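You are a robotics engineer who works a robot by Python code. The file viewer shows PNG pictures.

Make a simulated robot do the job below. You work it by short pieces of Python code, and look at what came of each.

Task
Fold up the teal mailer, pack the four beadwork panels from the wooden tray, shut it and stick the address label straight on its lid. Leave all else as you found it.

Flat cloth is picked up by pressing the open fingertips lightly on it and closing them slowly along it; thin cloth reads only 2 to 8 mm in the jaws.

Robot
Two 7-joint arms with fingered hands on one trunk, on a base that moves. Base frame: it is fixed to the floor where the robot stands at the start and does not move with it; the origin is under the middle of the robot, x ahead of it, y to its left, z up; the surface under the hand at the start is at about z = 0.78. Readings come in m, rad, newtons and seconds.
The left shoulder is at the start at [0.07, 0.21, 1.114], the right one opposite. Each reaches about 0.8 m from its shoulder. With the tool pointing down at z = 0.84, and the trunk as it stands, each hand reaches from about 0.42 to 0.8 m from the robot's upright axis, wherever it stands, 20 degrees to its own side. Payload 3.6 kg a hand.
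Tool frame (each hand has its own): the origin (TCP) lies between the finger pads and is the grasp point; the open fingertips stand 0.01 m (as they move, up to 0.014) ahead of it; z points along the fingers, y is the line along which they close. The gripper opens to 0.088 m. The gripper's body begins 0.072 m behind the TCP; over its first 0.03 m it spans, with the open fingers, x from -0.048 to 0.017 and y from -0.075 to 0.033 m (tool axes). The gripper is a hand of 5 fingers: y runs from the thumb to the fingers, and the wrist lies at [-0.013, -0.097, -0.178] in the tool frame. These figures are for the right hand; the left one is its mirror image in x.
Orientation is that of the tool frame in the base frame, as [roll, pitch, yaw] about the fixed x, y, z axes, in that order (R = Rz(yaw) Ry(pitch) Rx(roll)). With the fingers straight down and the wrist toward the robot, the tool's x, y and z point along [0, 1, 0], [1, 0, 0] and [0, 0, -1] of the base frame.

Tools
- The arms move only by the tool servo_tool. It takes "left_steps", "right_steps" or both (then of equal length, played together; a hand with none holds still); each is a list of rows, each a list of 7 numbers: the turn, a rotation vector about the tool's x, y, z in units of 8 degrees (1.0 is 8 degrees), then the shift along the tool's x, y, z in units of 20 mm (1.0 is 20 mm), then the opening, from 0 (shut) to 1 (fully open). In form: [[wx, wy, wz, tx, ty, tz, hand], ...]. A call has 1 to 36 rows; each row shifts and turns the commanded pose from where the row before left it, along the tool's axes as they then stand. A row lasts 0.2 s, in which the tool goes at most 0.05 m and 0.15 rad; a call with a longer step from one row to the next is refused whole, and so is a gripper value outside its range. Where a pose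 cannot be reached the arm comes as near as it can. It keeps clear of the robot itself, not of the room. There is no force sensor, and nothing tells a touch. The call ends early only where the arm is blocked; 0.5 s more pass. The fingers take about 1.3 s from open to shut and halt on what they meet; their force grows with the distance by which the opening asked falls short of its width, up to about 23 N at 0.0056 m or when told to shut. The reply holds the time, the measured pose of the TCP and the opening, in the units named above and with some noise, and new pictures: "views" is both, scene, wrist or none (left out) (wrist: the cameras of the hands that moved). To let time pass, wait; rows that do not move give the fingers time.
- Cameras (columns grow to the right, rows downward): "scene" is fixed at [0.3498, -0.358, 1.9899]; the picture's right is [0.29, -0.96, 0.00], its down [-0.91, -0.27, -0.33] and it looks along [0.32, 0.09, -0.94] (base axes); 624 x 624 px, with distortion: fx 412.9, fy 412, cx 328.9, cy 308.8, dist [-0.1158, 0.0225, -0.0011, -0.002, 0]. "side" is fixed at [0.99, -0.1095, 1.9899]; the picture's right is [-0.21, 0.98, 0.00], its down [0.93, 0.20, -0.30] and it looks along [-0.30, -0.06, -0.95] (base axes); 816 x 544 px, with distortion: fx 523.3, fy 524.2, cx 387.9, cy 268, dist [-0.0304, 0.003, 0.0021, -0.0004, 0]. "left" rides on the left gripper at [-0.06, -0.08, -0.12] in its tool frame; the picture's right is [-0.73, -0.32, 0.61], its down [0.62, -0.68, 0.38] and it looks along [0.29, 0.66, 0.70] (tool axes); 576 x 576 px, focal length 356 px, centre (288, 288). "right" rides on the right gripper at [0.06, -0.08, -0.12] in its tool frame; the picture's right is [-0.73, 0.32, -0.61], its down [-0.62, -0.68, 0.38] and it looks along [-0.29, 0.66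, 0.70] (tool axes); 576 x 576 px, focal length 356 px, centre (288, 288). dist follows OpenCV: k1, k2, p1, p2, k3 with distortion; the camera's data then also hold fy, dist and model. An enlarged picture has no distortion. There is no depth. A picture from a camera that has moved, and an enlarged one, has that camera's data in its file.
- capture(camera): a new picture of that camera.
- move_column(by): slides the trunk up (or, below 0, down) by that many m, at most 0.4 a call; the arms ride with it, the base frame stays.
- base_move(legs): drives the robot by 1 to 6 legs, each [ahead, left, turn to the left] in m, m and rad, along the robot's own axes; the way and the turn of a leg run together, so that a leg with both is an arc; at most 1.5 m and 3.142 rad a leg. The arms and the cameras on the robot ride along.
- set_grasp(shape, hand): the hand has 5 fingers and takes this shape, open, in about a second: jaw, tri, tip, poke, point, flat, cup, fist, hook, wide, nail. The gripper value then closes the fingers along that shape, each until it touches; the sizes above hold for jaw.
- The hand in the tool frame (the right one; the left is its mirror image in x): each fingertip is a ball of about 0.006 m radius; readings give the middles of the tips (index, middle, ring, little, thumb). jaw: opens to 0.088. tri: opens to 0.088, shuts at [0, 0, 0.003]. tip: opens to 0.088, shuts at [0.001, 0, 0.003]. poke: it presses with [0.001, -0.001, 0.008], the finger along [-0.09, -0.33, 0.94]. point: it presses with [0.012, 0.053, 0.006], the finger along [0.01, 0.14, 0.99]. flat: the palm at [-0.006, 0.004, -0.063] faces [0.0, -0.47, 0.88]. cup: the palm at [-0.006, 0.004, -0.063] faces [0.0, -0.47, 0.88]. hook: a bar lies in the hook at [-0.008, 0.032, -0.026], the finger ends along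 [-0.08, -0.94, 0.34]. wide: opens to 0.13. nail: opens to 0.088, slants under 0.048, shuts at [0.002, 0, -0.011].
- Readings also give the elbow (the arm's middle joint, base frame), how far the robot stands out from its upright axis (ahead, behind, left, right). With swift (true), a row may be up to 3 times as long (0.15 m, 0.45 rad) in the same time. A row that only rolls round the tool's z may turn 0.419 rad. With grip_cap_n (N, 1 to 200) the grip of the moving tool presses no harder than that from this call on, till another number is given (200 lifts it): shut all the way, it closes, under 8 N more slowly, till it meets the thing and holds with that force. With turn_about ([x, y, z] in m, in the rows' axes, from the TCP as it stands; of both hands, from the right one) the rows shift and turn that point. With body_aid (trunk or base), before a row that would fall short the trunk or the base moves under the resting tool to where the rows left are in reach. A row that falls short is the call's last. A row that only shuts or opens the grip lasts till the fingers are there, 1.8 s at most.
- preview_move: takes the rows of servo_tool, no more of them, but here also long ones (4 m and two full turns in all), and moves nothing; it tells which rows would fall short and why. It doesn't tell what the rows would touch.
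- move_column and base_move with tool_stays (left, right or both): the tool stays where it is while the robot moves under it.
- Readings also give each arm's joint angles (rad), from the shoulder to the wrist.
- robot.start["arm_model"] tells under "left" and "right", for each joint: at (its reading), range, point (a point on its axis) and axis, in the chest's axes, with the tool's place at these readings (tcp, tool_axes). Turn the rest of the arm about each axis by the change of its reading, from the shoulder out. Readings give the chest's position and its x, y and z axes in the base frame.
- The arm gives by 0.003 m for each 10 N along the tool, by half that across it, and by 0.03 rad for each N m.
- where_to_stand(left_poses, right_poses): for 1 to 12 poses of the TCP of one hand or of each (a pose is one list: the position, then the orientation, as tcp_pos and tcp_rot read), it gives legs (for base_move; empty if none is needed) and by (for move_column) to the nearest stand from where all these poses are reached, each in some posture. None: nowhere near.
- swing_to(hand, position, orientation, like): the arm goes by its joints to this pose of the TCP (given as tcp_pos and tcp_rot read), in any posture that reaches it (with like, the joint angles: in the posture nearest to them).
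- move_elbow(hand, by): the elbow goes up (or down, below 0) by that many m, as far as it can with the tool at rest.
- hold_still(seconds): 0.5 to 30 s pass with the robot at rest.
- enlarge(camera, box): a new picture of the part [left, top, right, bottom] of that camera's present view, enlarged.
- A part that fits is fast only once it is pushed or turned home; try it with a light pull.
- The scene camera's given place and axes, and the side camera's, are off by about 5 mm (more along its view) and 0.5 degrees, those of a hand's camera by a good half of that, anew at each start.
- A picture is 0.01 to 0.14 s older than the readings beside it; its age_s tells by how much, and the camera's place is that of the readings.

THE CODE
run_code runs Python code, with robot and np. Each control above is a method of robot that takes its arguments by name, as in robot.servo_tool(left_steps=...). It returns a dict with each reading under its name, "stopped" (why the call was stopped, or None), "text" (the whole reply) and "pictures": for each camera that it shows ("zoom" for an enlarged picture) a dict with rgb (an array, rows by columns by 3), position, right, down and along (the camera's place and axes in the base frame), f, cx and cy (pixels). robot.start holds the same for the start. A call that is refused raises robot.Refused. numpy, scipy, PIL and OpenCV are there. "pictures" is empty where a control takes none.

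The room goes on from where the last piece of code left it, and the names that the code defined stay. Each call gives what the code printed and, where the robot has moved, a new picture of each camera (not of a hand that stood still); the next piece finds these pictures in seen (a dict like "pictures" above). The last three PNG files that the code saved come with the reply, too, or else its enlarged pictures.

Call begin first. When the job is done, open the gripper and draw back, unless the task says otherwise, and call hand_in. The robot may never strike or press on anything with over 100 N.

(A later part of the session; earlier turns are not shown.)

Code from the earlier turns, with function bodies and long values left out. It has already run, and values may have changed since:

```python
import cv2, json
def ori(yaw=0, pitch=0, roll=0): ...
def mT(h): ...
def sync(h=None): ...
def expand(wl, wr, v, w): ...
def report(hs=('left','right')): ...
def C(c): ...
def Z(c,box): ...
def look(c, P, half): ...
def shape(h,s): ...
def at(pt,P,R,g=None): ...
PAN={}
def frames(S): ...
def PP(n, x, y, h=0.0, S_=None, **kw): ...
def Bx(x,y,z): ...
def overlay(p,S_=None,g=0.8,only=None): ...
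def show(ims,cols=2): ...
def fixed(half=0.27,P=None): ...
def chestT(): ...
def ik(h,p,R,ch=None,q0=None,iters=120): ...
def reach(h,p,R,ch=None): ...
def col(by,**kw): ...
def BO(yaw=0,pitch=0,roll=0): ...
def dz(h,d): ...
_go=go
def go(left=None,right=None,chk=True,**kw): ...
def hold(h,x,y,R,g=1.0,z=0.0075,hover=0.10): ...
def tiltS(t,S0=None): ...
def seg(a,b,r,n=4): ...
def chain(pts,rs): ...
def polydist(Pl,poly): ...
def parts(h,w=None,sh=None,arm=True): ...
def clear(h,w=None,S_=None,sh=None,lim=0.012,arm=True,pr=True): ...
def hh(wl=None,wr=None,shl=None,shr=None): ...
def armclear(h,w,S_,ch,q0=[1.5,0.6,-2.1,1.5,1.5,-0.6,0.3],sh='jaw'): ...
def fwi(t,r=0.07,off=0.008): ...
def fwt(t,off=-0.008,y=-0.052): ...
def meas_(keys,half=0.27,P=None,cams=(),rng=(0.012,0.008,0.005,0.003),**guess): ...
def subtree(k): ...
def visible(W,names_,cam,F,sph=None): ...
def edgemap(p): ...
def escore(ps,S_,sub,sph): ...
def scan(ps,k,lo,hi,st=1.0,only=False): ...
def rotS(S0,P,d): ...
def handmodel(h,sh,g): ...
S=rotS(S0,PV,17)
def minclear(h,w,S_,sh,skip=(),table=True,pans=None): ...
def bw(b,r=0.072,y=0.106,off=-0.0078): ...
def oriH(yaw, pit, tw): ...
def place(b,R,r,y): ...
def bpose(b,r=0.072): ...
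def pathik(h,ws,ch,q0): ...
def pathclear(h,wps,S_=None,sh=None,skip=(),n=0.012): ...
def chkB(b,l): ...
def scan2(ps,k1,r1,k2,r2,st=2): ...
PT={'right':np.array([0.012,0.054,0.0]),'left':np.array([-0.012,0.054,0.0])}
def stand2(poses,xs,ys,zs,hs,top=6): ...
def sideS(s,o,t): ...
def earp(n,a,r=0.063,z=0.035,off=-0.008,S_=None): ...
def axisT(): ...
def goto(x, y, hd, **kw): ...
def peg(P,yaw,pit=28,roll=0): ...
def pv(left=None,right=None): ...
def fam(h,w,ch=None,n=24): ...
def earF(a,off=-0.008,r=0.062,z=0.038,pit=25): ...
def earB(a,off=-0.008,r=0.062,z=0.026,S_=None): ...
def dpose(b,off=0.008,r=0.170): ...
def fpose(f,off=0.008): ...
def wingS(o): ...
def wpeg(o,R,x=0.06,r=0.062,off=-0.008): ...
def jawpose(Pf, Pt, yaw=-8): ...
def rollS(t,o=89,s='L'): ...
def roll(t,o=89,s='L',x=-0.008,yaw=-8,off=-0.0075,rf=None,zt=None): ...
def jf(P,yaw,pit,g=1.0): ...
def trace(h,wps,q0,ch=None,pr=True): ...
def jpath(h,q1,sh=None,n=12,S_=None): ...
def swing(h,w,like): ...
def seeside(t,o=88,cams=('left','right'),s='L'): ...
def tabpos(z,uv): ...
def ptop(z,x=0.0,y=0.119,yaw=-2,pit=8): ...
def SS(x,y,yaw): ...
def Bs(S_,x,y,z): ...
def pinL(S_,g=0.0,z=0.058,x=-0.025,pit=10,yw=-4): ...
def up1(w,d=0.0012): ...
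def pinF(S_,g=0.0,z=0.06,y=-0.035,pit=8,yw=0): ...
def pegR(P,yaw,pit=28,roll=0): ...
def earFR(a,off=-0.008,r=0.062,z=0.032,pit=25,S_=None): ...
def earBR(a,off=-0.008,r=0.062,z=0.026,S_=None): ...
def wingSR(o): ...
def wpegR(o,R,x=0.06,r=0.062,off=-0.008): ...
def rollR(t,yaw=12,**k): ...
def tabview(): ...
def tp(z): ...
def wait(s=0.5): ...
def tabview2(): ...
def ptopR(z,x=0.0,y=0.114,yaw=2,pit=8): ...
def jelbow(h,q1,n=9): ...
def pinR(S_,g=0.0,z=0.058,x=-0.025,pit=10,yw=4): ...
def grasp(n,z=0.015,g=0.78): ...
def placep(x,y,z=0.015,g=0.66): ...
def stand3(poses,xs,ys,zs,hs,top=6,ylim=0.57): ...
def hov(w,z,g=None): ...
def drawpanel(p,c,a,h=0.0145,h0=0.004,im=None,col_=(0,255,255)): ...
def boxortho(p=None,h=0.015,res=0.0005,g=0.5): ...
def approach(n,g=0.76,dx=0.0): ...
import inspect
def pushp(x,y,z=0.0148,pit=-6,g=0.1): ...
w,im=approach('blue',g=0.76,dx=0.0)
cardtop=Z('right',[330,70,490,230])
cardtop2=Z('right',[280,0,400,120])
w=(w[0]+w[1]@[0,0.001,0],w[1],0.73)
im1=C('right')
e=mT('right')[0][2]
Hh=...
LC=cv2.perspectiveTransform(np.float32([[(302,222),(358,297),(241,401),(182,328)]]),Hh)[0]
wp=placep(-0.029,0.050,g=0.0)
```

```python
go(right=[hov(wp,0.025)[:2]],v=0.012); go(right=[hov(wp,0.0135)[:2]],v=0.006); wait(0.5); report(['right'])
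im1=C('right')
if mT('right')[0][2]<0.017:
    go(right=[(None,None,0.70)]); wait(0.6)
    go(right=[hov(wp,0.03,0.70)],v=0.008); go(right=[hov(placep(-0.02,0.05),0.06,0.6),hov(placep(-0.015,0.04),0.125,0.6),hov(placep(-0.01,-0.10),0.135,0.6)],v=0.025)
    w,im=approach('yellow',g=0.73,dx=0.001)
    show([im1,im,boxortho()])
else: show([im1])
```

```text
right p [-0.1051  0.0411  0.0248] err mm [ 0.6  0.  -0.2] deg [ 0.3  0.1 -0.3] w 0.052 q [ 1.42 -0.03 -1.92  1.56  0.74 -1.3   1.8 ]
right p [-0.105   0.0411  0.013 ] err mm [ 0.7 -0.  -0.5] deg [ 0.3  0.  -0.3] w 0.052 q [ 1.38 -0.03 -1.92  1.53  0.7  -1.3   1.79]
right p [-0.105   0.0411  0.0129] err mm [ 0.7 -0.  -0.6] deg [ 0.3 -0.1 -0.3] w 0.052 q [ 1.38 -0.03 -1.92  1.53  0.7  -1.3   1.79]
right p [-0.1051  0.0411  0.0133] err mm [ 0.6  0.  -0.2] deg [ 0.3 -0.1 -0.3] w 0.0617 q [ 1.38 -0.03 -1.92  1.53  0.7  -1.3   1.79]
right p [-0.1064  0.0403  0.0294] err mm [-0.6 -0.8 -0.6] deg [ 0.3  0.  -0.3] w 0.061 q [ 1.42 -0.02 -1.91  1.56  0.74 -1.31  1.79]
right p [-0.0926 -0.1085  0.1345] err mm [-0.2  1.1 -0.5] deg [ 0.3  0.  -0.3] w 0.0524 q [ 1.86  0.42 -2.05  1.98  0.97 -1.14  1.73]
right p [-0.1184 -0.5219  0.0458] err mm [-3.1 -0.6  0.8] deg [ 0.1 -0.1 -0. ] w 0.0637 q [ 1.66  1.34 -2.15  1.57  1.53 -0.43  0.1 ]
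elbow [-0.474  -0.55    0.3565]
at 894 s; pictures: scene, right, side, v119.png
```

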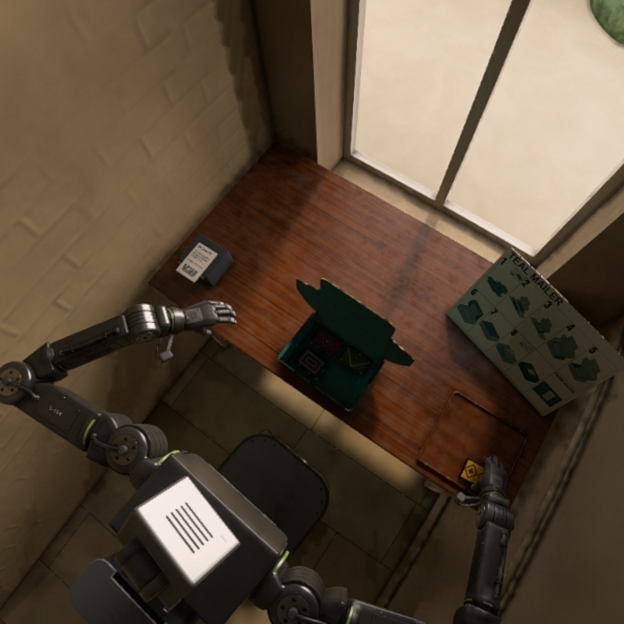

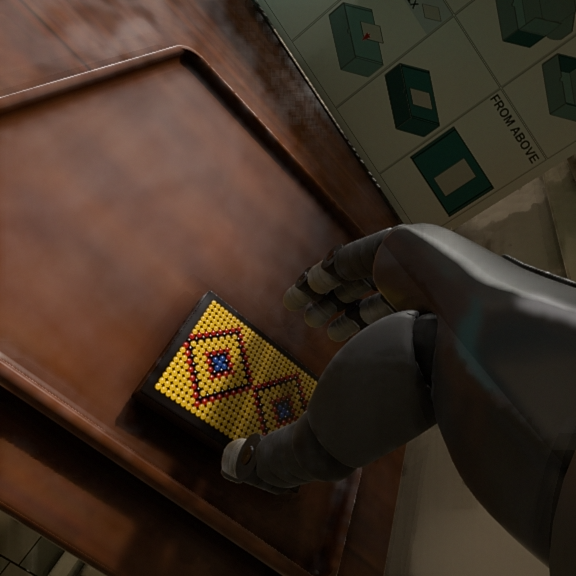

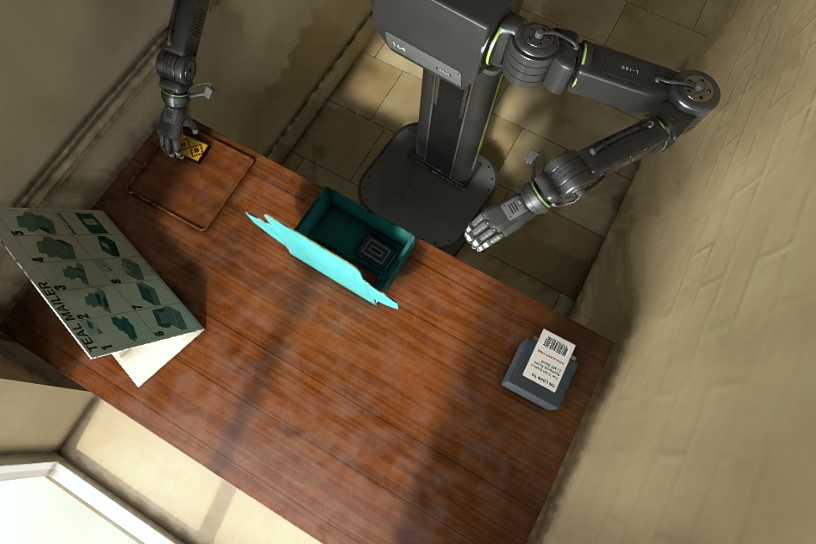

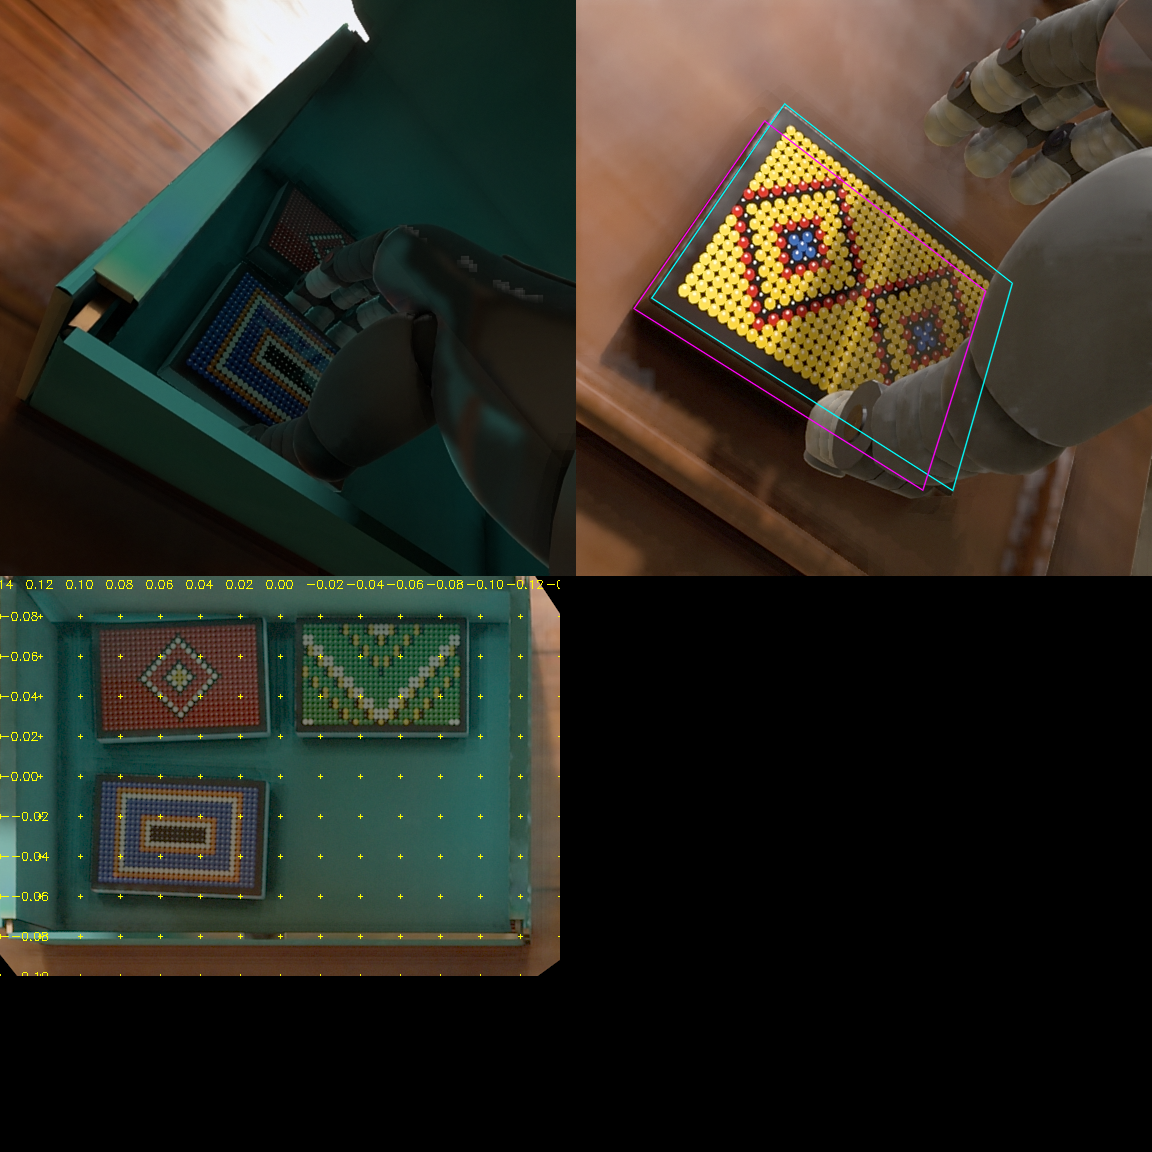

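```python
go(right=[hov(w,0.028)],v=0.01); sync('right'); go(right=[hov(w,0.0146)],v=0.008); wait(0.5); report(['right'])
im1=C('right')
e=mT('right')[0][2]
if e<0.0165:
    go(right=[(None,None,0.0)],grip_cap_n=10); wait(0.8); report(['right'])
    go(right=[dz('right',0.02)],v=0.008); go(right=[dz('right',0.09)],v=0.02); report(['right'])
show([im1,C('right')])
```

```text
right p [-0.1145 -0.5207  0.0283] err mm [0.8 0.6 0.3] deg [ 0.1 -0.1  0.1] w 0.0637 q [ 1.61  1.3  -2.15  1.54  1.53 -0.38  0.1 ]
right p [-0.1147 -0.5207  0.0142] err mm [ 0.6  0.7 -0.4] deg [-0.2  0.2 -0.5] w 0.0637 q [ 1.58  1.28 -2.16  1.51  1.51 -0.35  0.14]
right p [-0.1143 -0.5203  0.0144] err mm [ 1.   1.  -0.2] deg [-0.2 -0.1 -0.2] w 0.0637 q [ 1.58  1.28 -2.16  1.51  1.51 -0.35  0.14]
right p [-0.1145 -0.5205  0.0144] err mm [ 0.9  0.8 -0.2] deg [-0.2 -0.1 -0.2] w 0.0543 q [ 1.58  1.28 -2.16  1.51  1.51 -0.35  0.14]
right p [-0.1158 -0.5217  0.0153] err mm [-0.4 -0.4  0.7] deg [-0.2 -0.1 -0.2] w 0.0533 q [ 1.58  1.28 -2.16  1.51  1.51 -0.35  0.14]
right p [-0.1159 -0.5222  0.0324] err mm [-0.5 -0.8 -2.2] deg [-0.1  0.4 -0.4] w 0.0533 q [ 1.62  1.31 -2.14  1.55  1.5  -0.41  0.13]
right p [-0.1148 -0.5223  0.1211] err mm [ 0.6 -0.9 -3.5] deg [-0.1  0.4 -0.4] w 0.0533 q [ 1.77  1.41 -2.    1.66  1.52 -0.7   0.1 ]
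right p [-0.1148 -0.5223  0.1211] err mm [ 0.6 -0.9 -3.5] deg [-0.1  0.4 -0.4] w 0.0533 q [ 1.77  1.41 -2.    1.66  1.52 -0.7   0.1 ]
at 900 s; pictures: scene, right, side, v120.png
```

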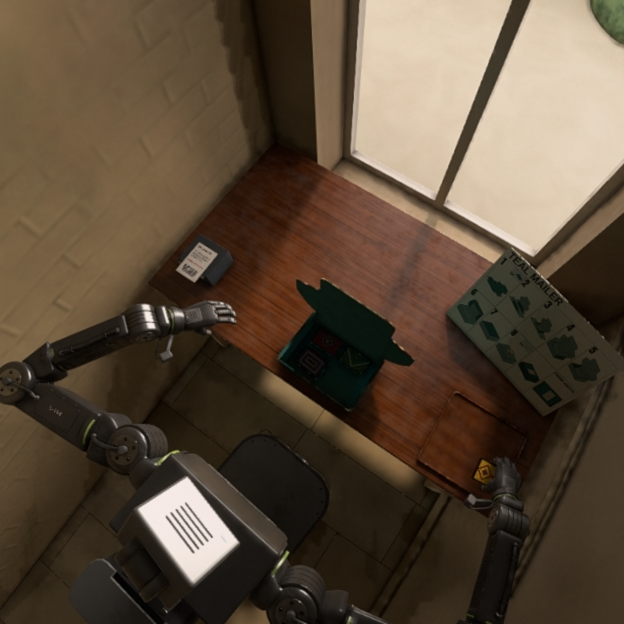

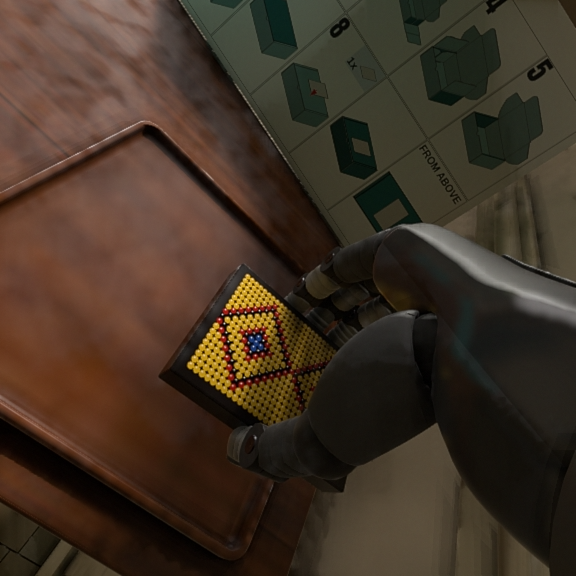

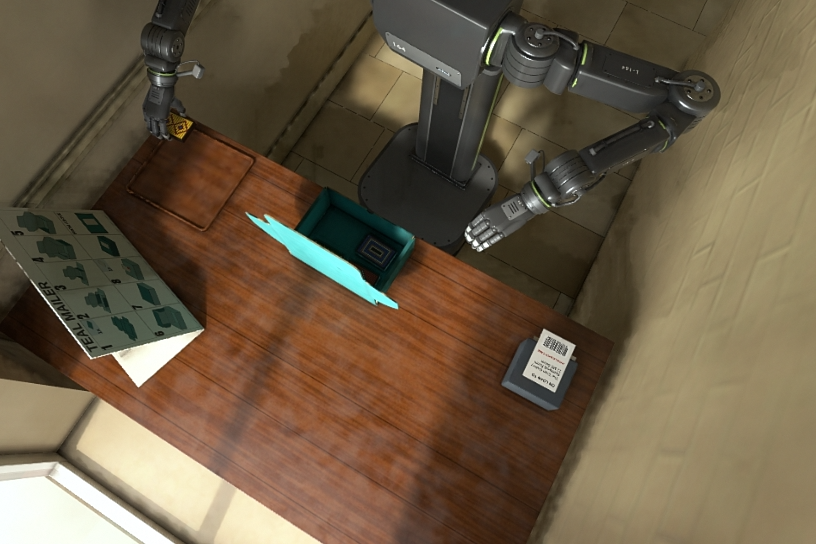

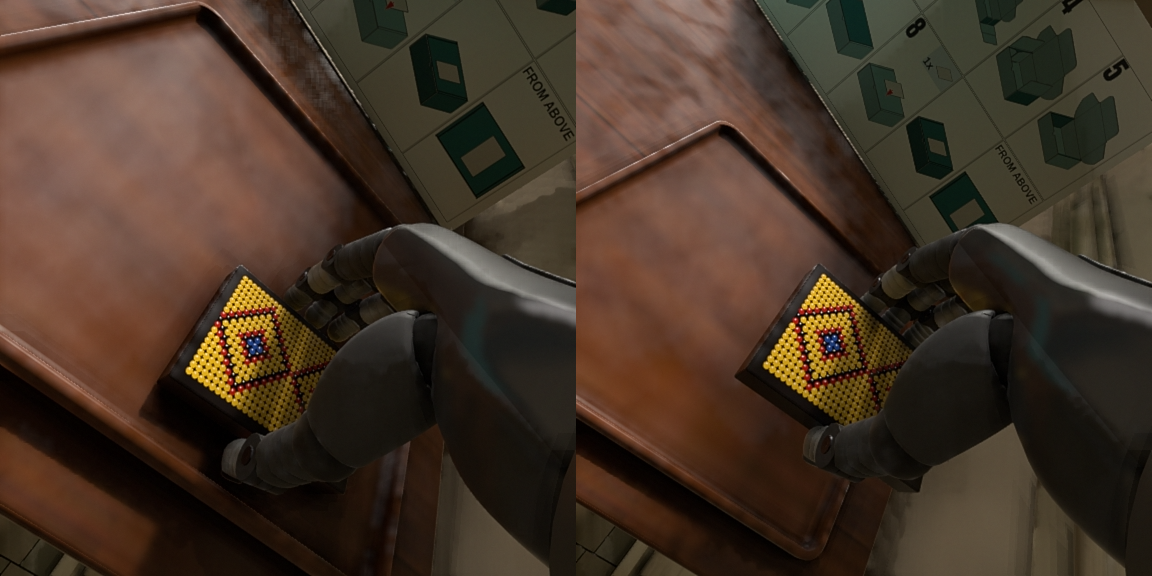

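```python
wp=placep(-0.028,-0.050,g=0.0)
sync('right')
go(right=[((-0.11,-0.28,0.135),ori(30,0)),hov(placep(-0.02,-0.10),0.13)[:2],hov(placep(-0.02,-0.05),0.125)[:2]],v=0.025); wait(0.5); sync('right'); go(right=[hov(placep(-0.02,-0.05),0.07)[:2],hov(wp,0.04)[:2]],v=0.02)
wait(0.5); sync('right')
go(right=[hov(wp,0.025)[:2]],v=0.012); go(right=[hov(wp,0.0135)[:2]],v=0.006); wait(0.5); report(['right'])
im1=C('right')
if mT('right')[0][2]<0.017:
    go(right=[(None,None,0.70)]); wait(0.6)
    go(right=[hov(wp,0.03,0.70)],v=0.008); go(right=[hov(placep(-0.02,-0.05),0.06,0.6),hov(placep(-0.015,-0.05),0.125,0.6),hov(placep(-0.02,-0.10),0.14,0.6),((-0.14,-0.26,0.15),ori(30,0),0.7)],v=0.025)
    ps=meas_(['x','y','yaw'],0.2,Bx(0.03,0,0.08))
    show([im1,boxortho()]+[overlay(p) for p in ps])
else: show([im1])
```

```text
right p [-0.1022 -0.058   0.1258] err mm [-1.7  1.1  0.8] deg [ 0.2 -0.1  0.4] w 0.0534 q [ 1.78  0.28 -2.    1.92  0.94 -1.22  1.8 ]
right p [-0.1074 -0.0598  0.0403] err mm [ 1.1 -1.   0.3] deg [-0.3 -0.1 -0. ] w 0.0525 q [ 1.61  0.22 -2.11  1.83  0.74 -1.18  1.91]
right p [-0.1091 -0.0566  0.0244] err mm [-0.6  2.3 -0.6] deg [-0.3 -0.1 -0. ] w 0.0515 q [ 1.57  0.21 -2.12  1.81  0.71 -1.17  1.92]
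right p [-0.1092 -0.0596  0.0131] err mm [-0.6 -0.7 -0.4] deg [-0.3 -0.   0. ] w 0.0516 q [ 1.53  0.21 -2.11  1.79  0.68 -1.17  1.91]
right p [-0.1091 -0.0595  0.0131] err mm [-0.5 -0.6 -0.4] deg [-0.3 -0.1 -0.1] w 0.0516 q [ 1.53  0.22 -2.11  1.79  0.68 -1.17  1.91]
right p [-0.109  -0.0592  0.0126] err mm [-0.5 -0.3 -0.9] deg [-0.3 -0.1 -0.1] w 0.0607 q [ 1.52  0.21 -2.11  1.79  0.67 -1.17  1.91]
right p [-0.1103 -0.0588  0.0304] err mm [-1.8  0.1  0.4] deg [ 0.1  0.3 -0.1] w 0.06 q [ 1.56  0.23 -2.08  1.82  0.71 -1.18  1.89]
right p [-0.1415 -0.2603  0.1501] err mm [-1.5 -0.3  0.1] deg [-0.1  0.  -0.2] w 0.0615 q [ 1.97  1.09 -2.16  2.16  1.22 -0.7   0.61]
{'x': -0.0783, 'y': -0.014, 'yaw': -2.3} n 749 med mm 1.13
at 917 s; pictures: scene, right, side, v121.png
```

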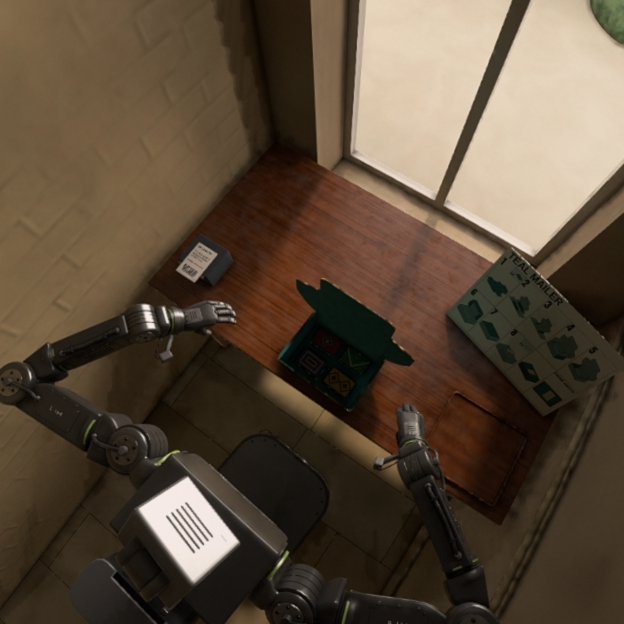

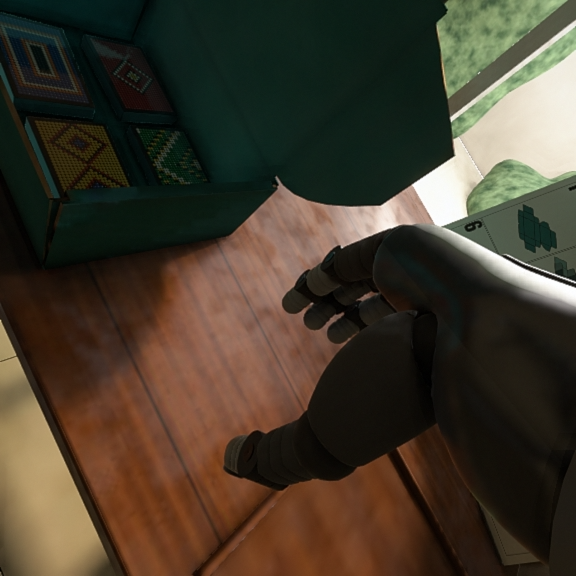

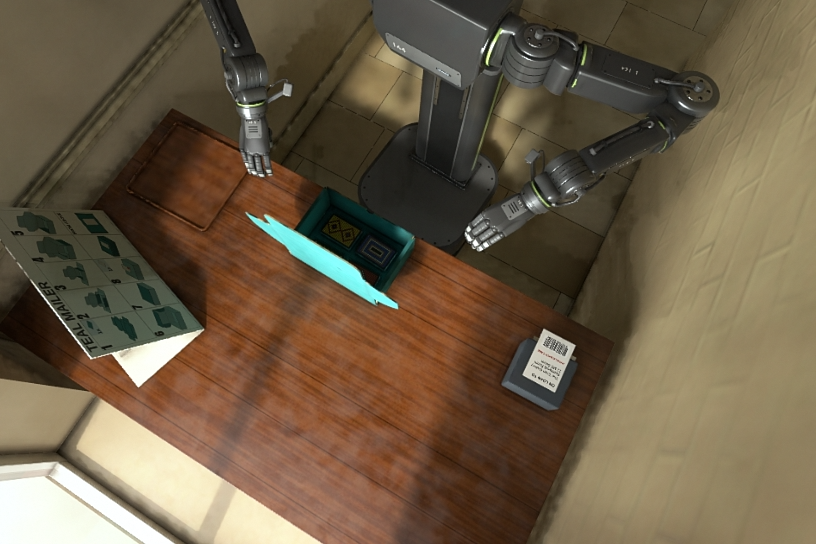

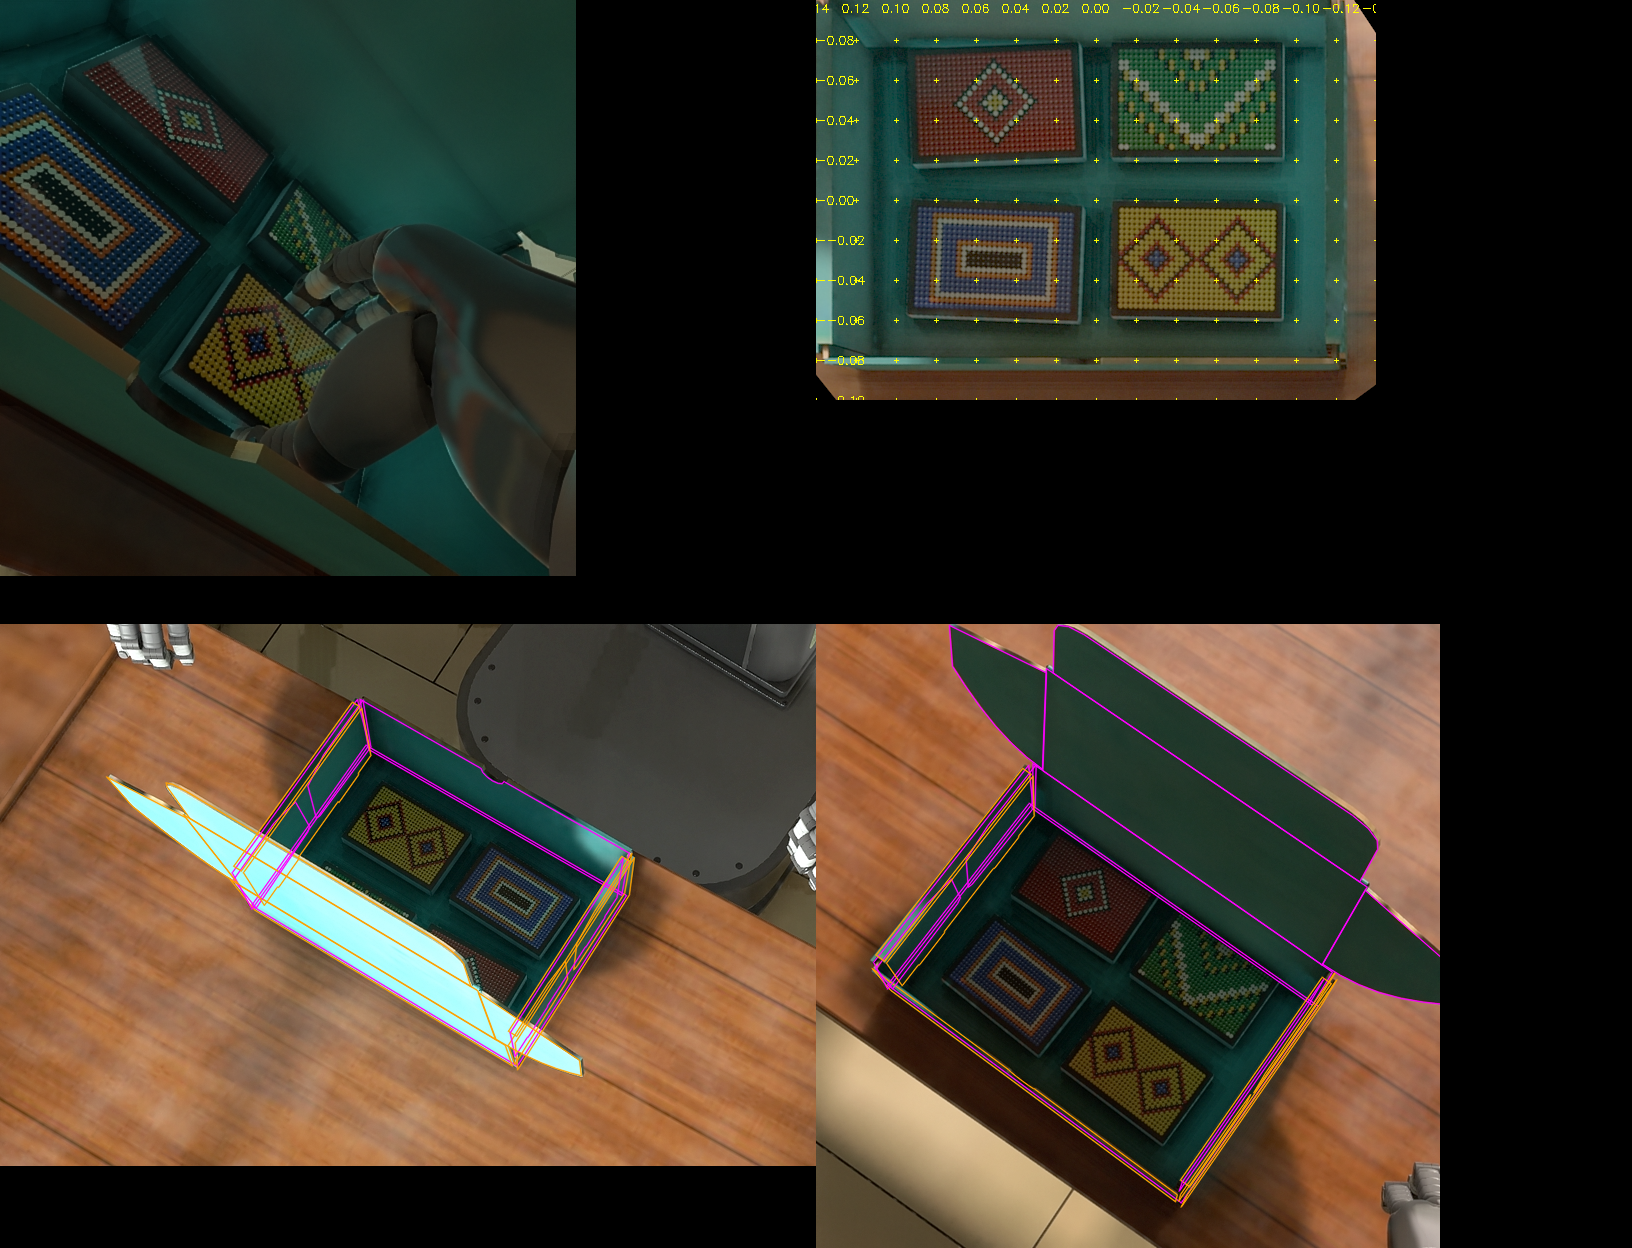

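```python
for n in ['lid','tuck','dL','F','B','iL']:
    print(n,{k:(np.round(v,4).tolist() if hasattr(v,'shape') else v) for k,v in PAN[n].items()})
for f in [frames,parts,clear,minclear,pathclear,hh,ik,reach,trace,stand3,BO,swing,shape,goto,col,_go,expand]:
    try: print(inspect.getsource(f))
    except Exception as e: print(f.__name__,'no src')
print(chestT(),axisT())
```

```text
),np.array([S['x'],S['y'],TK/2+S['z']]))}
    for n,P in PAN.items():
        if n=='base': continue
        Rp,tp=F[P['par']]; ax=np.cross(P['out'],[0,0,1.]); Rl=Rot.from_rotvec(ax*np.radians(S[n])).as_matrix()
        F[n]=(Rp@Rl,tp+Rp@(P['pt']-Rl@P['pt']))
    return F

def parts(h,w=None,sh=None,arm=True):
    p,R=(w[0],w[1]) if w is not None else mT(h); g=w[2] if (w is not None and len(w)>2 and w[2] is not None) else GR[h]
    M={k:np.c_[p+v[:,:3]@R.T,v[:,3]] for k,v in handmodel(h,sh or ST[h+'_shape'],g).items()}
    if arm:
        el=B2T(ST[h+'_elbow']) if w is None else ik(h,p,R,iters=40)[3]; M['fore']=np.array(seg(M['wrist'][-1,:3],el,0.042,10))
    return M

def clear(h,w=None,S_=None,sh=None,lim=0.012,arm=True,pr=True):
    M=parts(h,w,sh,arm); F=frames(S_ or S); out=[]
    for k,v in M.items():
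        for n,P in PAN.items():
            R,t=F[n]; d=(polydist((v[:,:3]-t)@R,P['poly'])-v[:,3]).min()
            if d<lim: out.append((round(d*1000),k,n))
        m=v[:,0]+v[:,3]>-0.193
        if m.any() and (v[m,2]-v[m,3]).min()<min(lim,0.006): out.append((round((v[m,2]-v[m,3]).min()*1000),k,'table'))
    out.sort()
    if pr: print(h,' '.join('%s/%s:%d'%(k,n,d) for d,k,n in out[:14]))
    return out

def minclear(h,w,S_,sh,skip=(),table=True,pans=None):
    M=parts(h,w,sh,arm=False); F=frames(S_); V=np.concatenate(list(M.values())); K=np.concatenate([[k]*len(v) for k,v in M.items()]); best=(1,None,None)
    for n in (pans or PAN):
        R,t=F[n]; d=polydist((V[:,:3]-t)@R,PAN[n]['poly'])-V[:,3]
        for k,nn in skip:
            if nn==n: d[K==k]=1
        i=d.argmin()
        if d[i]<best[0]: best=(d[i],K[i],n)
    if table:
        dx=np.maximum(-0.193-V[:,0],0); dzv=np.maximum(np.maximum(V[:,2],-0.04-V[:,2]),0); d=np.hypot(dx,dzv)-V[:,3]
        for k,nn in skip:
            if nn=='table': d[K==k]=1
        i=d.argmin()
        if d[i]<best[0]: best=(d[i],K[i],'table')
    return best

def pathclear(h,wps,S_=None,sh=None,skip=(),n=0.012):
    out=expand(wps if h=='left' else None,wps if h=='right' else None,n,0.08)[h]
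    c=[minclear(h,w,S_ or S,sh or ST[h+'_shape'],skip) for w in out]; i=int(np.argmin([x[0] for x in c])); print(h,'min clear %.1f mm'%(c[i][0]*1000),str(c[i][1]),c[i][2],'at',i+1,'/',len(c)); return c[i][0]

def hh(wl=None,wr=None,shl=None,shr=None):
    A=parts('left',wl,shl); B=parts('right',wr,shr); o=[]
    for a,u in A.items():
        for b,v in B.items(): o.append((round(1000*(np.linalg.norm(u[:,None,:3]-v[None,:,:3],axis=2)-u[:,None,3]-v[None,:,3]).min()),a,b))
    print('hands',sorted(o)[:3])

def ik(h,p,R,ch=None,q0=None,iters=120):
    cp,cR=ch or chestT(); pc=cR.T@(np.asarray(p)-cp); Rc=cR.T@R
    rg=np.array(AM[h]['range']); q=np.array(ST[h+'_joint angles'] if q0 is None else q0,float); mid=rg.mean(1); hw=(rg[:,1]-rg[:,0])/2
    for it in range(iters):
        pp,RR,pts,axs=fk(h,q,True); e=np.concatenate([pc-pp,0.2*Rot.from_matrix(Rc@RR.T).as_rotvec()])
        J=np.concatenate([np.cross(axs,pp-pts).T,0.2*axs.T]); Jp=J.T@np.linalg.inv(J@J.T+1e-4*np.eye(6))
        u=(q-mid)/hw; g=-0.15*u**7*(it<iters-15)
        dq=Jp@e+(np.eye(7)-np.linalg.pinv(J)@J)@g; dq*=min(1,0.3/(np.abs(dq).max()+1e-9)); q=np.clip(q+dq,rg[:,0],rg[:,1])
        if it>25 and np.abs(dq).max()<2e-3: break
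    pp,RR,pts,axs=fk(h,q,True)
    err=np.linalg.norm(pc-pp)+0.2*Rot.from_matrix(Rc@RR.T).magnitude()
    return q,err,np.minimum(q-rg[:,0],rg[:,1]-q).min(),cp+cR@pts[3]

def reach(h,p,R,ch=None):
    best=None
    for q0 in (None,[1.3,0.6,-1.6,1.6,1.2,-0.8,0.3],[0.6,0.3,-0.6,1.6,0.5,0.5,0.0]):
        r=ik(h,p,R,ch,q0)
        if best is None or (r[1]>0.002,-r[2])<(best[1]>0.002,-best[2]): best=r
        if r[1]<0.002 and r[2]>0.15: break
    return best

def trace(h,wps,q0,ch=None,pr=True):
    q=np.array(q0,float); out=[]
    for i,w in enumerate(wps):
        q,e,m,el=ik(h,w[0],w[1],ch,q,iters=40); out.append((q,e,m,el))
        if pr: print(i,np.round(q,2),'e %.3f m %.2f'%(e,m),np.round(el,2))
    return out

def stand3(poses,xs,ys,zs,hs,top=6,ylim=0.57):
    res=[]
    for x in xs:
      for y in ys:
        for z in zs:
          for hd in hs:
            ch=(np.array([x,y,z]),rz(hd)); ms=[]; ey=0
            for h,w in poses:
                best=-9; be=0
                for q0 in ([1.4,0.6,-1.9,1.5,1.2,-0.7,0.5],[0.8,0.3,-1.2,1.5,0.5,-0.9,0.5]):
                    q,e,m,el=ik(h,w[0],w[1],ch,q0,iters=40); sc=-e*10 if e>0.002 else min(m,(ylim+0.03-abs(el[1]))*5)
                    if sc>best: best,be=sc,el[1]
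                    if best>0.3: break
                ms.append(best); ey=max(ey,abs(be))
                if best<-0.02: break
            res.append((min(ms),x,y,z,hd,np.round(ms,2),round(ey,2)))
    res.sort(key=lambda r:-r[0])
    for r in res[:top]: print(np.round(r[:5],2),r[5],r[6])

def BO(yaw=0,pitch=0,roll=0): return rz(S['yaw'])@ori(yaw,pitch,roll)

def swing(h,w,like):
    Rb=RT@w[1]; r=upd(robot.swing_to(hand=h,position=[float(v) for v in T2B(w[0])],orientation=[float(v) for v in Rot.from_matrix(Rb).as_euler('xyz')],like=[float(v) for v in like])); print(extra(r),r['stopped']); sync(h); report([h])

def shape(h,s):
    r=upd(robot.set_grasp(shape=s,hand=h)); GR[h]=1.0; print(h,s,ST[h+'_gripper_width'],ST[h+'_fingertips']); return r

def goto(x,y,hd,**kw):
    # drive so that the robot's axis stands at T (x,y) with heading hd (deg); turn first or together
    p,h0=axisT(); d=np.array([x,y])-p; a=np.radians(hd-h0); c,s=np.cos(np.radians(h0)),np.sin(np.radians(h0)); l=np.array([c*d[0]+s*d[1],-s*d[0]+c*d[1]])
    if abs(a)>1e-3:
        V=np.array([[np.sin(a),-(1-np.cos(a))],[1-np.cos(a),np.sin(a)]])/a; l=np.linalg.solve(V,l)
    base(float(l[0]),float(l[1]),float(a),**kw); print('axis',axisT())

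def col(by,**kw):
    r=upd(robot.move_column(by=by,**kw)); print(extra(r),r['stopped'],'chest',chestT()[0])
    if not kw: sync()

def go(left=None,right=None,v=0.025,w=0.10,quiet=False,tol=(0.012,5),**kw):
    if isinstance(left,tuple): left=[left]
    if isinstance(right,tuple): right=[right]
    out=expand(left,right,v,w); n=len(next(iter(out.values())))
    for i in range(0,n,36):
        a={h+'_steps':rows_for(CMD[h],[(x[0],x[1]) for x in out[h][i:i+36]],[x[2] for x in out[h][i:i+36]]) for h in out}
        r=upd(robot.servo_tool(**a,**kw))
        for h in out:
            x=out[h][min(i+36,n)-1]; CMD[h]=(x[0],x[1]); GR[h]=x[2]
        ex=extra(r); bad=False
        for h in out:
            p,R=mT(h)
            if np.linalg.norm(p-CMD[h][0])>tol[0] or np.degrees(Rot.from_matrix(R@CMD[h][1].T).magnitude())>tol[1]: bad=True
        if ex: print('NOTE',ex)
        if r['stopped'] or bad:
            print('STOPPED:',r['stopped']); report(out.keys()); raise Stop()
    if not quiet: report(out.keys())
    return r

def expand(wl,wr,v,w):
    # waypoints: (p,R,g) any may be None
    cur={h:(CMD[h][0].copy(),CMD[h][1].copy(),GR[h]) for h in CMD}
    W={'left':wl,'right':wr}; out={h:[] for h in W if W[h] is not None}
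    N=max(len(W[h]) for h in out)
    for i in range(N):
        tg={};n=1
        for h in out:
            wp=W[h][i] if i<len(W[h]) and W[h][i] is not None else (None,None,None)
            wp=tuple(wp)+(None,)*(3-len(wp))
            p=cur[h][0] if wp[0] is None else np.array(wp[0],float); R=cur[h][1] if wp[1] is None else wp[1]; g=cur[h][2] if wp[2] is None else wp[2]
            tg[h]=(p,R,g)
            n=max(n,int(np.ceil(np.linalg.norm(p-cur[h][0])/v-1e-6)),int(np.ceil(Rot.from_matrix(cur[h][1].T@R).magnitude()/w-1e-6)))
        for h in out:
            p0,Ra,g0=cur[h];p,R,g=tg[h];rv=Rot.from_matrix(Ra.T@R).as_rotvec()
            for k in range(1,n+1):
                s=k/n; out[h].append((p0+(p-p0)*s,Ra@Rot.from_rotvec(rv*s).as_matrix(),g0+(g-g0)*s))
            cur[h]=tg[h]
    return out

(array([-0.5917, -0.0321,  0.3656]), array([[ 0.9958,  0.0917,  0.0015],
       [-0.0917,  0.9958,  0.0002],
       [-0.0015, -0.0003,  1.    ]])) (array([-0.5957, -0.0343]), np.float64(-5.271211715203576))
at 917 s; pictures: none, as the robot has not moved
```

```python
def pg(h,P,yaw,pit=28,roll=0):
    # yaw and roll given for the left hand; mirrored for the right; in box axes
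    s=1 if h=='left' else -1
    return at(PT[h],P,BO(s*yaw,pit,s*roll),1.0)
def flapP(h,a,s=0.075,d=0.064,lid=0,off=0.0077):
    n='dL' if h=='left' else 'dR'; sg=1 if h=='left' else -1
    return PP(n,0.165+s,sg*(0.1125+d),-off,**{n:a,'lid':lid})
print('hold-down')
for yaw in (-30,-45,-60,-75):
    for pit in (-15,-5,5):
        wq=pg('right',Bx(0.010,0.055,0.0092),yaw,pit); c=minclear('right',wq,S,'point',skip=[('f0','base'),('f0','table')]); r=reach('right',wq[0],wq[1])
        cl=minclear('right',wq,S,'point',pans=['lid'],table=False)
        print(yaw,pit,'%.0f'%(c[0]*1000),c[1],c[2],'lid %.0f'%(cl[0]*1000),cl[1],'ik %.3f m %.2f'%(r[1],r[2]),np.round(r[0],2))
print('pusher')
for yaw,pit,roll in [(-90,20,0),(-75,20,0),(-75,5,0),(-60,10,0),(-60,10,15),(-45,0,0),(-45,0,-15),(-90,0,0),(-90,35,0)]:
    o=[]
    for a in (0,30,60,90):
        wq=pg('left',flapP('left',a),yaw,pit,roll); S_={**S,'dL':a}
        c=minclear('left',wq,S_,'point',skip=[('f0','dL')]); c0=minclear('left',wq,S_,'point',pans=['dL'],table=False); r=reach('left',wq[0],wq[1])
        o.append('%.0f%s/%s f%.0f m%.2f e%.2f'%(c[0]*1000,c[1],c[2],c0[0]*1000,r[2] if r[1]<0.002 else -r[1],r[3][1]))
    print(yaw,pit,roll,o)
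```

```text
hold-down
-30 -15 24 th base lid 56 palm ik 0.000 m 0.39 [ 1.42  0.13 -1.85  1.48  1.11 -1.02  0.96]
-30 -5 18 palm F lid 67 palm ik 0.000 m 0.41 [ 1.32  0.22 -1.8   1.62  0.79 -1.    1.11]
-30 5 -2 palm F lid 78 palm ik 0.000 m 0.42 [ 1.17  0.29 -1.73  1.71  0.45 -0.99  1.2 ]
-45 -15 24 th base lid 44 palm ik 0.000 m 0.44 [ 1.38  0.17 -1.78  1.43  1.2  -0.97  0.56]
-45 -5 21 th base lid 53 palm ik 0.000 m 0.52 [ 1.25  0.28 -1.7   1.57  0.92 -0.89  0.66]
-45 5 13 wrist F lid 62 palm ik 0.000 m 0.62 [ 1.12  0.36 -1.63  1.65  0.65 -0.79  0.74]
-60 -15 24 th base lid 33 palm ik 0.000 m 0.47 [ 1.35  0.17 -1.74  1.33  1.36 -0.94  0.13]
-60 -5 21 th base lid 40 palm ik 0.000 m 0.59 [ 1.24  0.28 -1.64  1.45  1.18 -0.82  0.16]
-60 5 18 th base lid 47 palm ik 0.000 m 0.77 [ 1.14  0.37 -1.6   1.52  1.06 -0.64  0.17]
-75 -15 24 th base lid 25 palm ik 0.000 m 0.45 [ 1.35  0.13 -1.72  1.19  1.54 -0.96 -0.31]
-75 -5 21 th base lid 28 palm ik 0.000 m 0.58 [ 1.24  0.24 -1.61  1.29  1.49 -0.84 -0.37]
-75 5 17 cam F lid 32 palm ik 0.000 m 0.71 [ 1.13  0.32 -1.53  1.33  1.52 -0.7  -0.5 ]
pusher
-90 20 0 ['9th/dL f-1 m-0.11 e0.28', '15th/dL f-0 m0.01 e0.35', '21th/dL f-0 m0.16 e0.38', '25th/dL f0 m0.26 e0.39']
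-75 20 0 ['7th/dL f-3 m0.16 e0.37', '12th/dL f-0 m0.23 e0.40', '18th/dL f-0 m0.31 e0.41', '24th/dL f0 m0.39 e0.42']
-75 5 0 ['3th/dL f-3 m0.20 e0.37', '8th/dL f-0 m0.26 e0.40', '15th/dL f-0 m0.32 e0.41', '20th/dL f0 m0.38 e0.41']
-60 10 0 ['4th/dL f-6 m0.43 e0.41', '7th/dL f-1 m0.49 e0.43', '13th/dL f-0 m0.57 e0.44', '19th/dL f0 m0.63 e0.44']
-60 10 15 ['5th/dL f-8 m0.67 e0.43', '6th/dL f-7 m0.73 e0.44', '12th/dL f-2 m0.63 e0.45', '18th/dL f0 m0.54 e0.44']
-45 0 0 ['2th/dL f-7 m0.51 e0.42', '2th/dL f-3 m0.52 e0.43', '7th/dL f-0 m0.53 e0.44', '14th/dL f0 m0.54 e0.43']
-45 0 -15 ['1th/dL f0 m0.36 e0.40', '4th/dL f-0 m0.40 e0.42', '10th/dL f-0 m0.46 e0.43', '16th/dL f0 m0.50 e0.43']
-90 0 0 ['3th/dL f-1 m0.02 e0.31', '10th/dL f-0 m0.13 e0.35', '16th/dL f-0 m0.21 e0.38', '20th/dL f0 m0.20 e0.38']
-90 35 0 ['11th/dL f-1 m-0.14 e0.27', '17th/dL f-0 m-0.09 e0.33', '23th/dL f-0 m0.03 e0.37', '28th/dL f0 m0.17 e0.38']
at 917 s; pictures: none, as the robot has not moved
```

```python
shape('right','point'); shape('left','point'); sync()
HD=lambda h,z: pg(h,Bx(0.0105,0.052 if h=='right' else -0.052,z),-70,-10)
wr=[pg('right',Bx(-0.01,-0.08,0.16),-50,-5),HD('right',0.13),HD('right',0.04)]
PO=(-65,15,-10)
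wl=[pg('left',Bx(0.03,0.26,0.19),*PO),pg('left',Bx(0.115,0.215,0.17),*PO),pg('left',flapP('left',0,off=0.02),*PO)]
pathclear('right',wr); pathclear('left',wl); hh(wl[-1],HD('right',0.009),'point','point'); hh(pg('left',flapP('left',90),*PO),HD('right',0.009),'point','point')
if pv(left=wl,right=wr):
    go(left=wl,right=wr,v=0.025,grip_cap_n=200); wait(0.5); sync(); go(left=wl[-1:],right=[HD('right',0.025)],v=0.01); wait(0.5)
    show([C('right'),C('left')]+fixed(0.2,Bx(0.03,0.05,0.1)))
```

```text
right point 0.0 [[0.0117, 0.0542, -0.0008], [-0.0082, -0.0071, -0.0431], [-0.0207, -0.008, -0.0492], [-0.0306, -0.0091, -0.0503], [0.0157, 0.0286, -0.0223]]
left point 0.0 [[-0.0119, 0.0503, 0.0022], [0.0086, -0.0081, -0.0436], [0.0216, -0.008, -0.0498], [0.0309, -0.0089, -0.0514], [-0.0148, 0.0286, -0.0236]]
right min clear 30.3 mm f3 B at 31 / 31
left min clear 7.8 mm th dL at 27 / 27
hands [(172, 'f0', 'palm'), (178, 'f0', 'f0'), (180, 'f0', 'f2')]
hands [(106, 'f0', 'palm'), (111, 'f0', 'f0'), (118, 'f0', 'f1')]
11 rows: every row is in reach
left p [0.0301 0.2121 0.1427] err mm [0.4 2.5 0.3] deg [0.3 0.  0. ] w 0.0 q [ 1.46  0.93 -1.64  1.04  2.51 -1.1  -1.2 ]
right p [-0.074  -0.015   0.0498] err mm [0.7 1.2 0.4] deg [-0.   0.1 -0.1] w 0.0 q [ 1.59  0.18 -2.    1.39  1.73 -0.69 -0.13]
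left p [0.0286 0.2091 0.142 ] err mm [-1.  -0.5 -0.4] deg [-0.3 -0.2  0. ] w 0.0 q [ 1.45  0.94 -1.63  1.04  2.52 -1.1  -1.21]
right p [-0.0758 -0.0156  0.0328] err mm [-1.   0.7 -1.6] deg [-0.   0.1  0. ] w 0.0 q [ 1.56  0.18 -2.    1.37  1.72 -0.67 -0.14]
at 926 s; pictures: scene, right, left, side, v122.png
```

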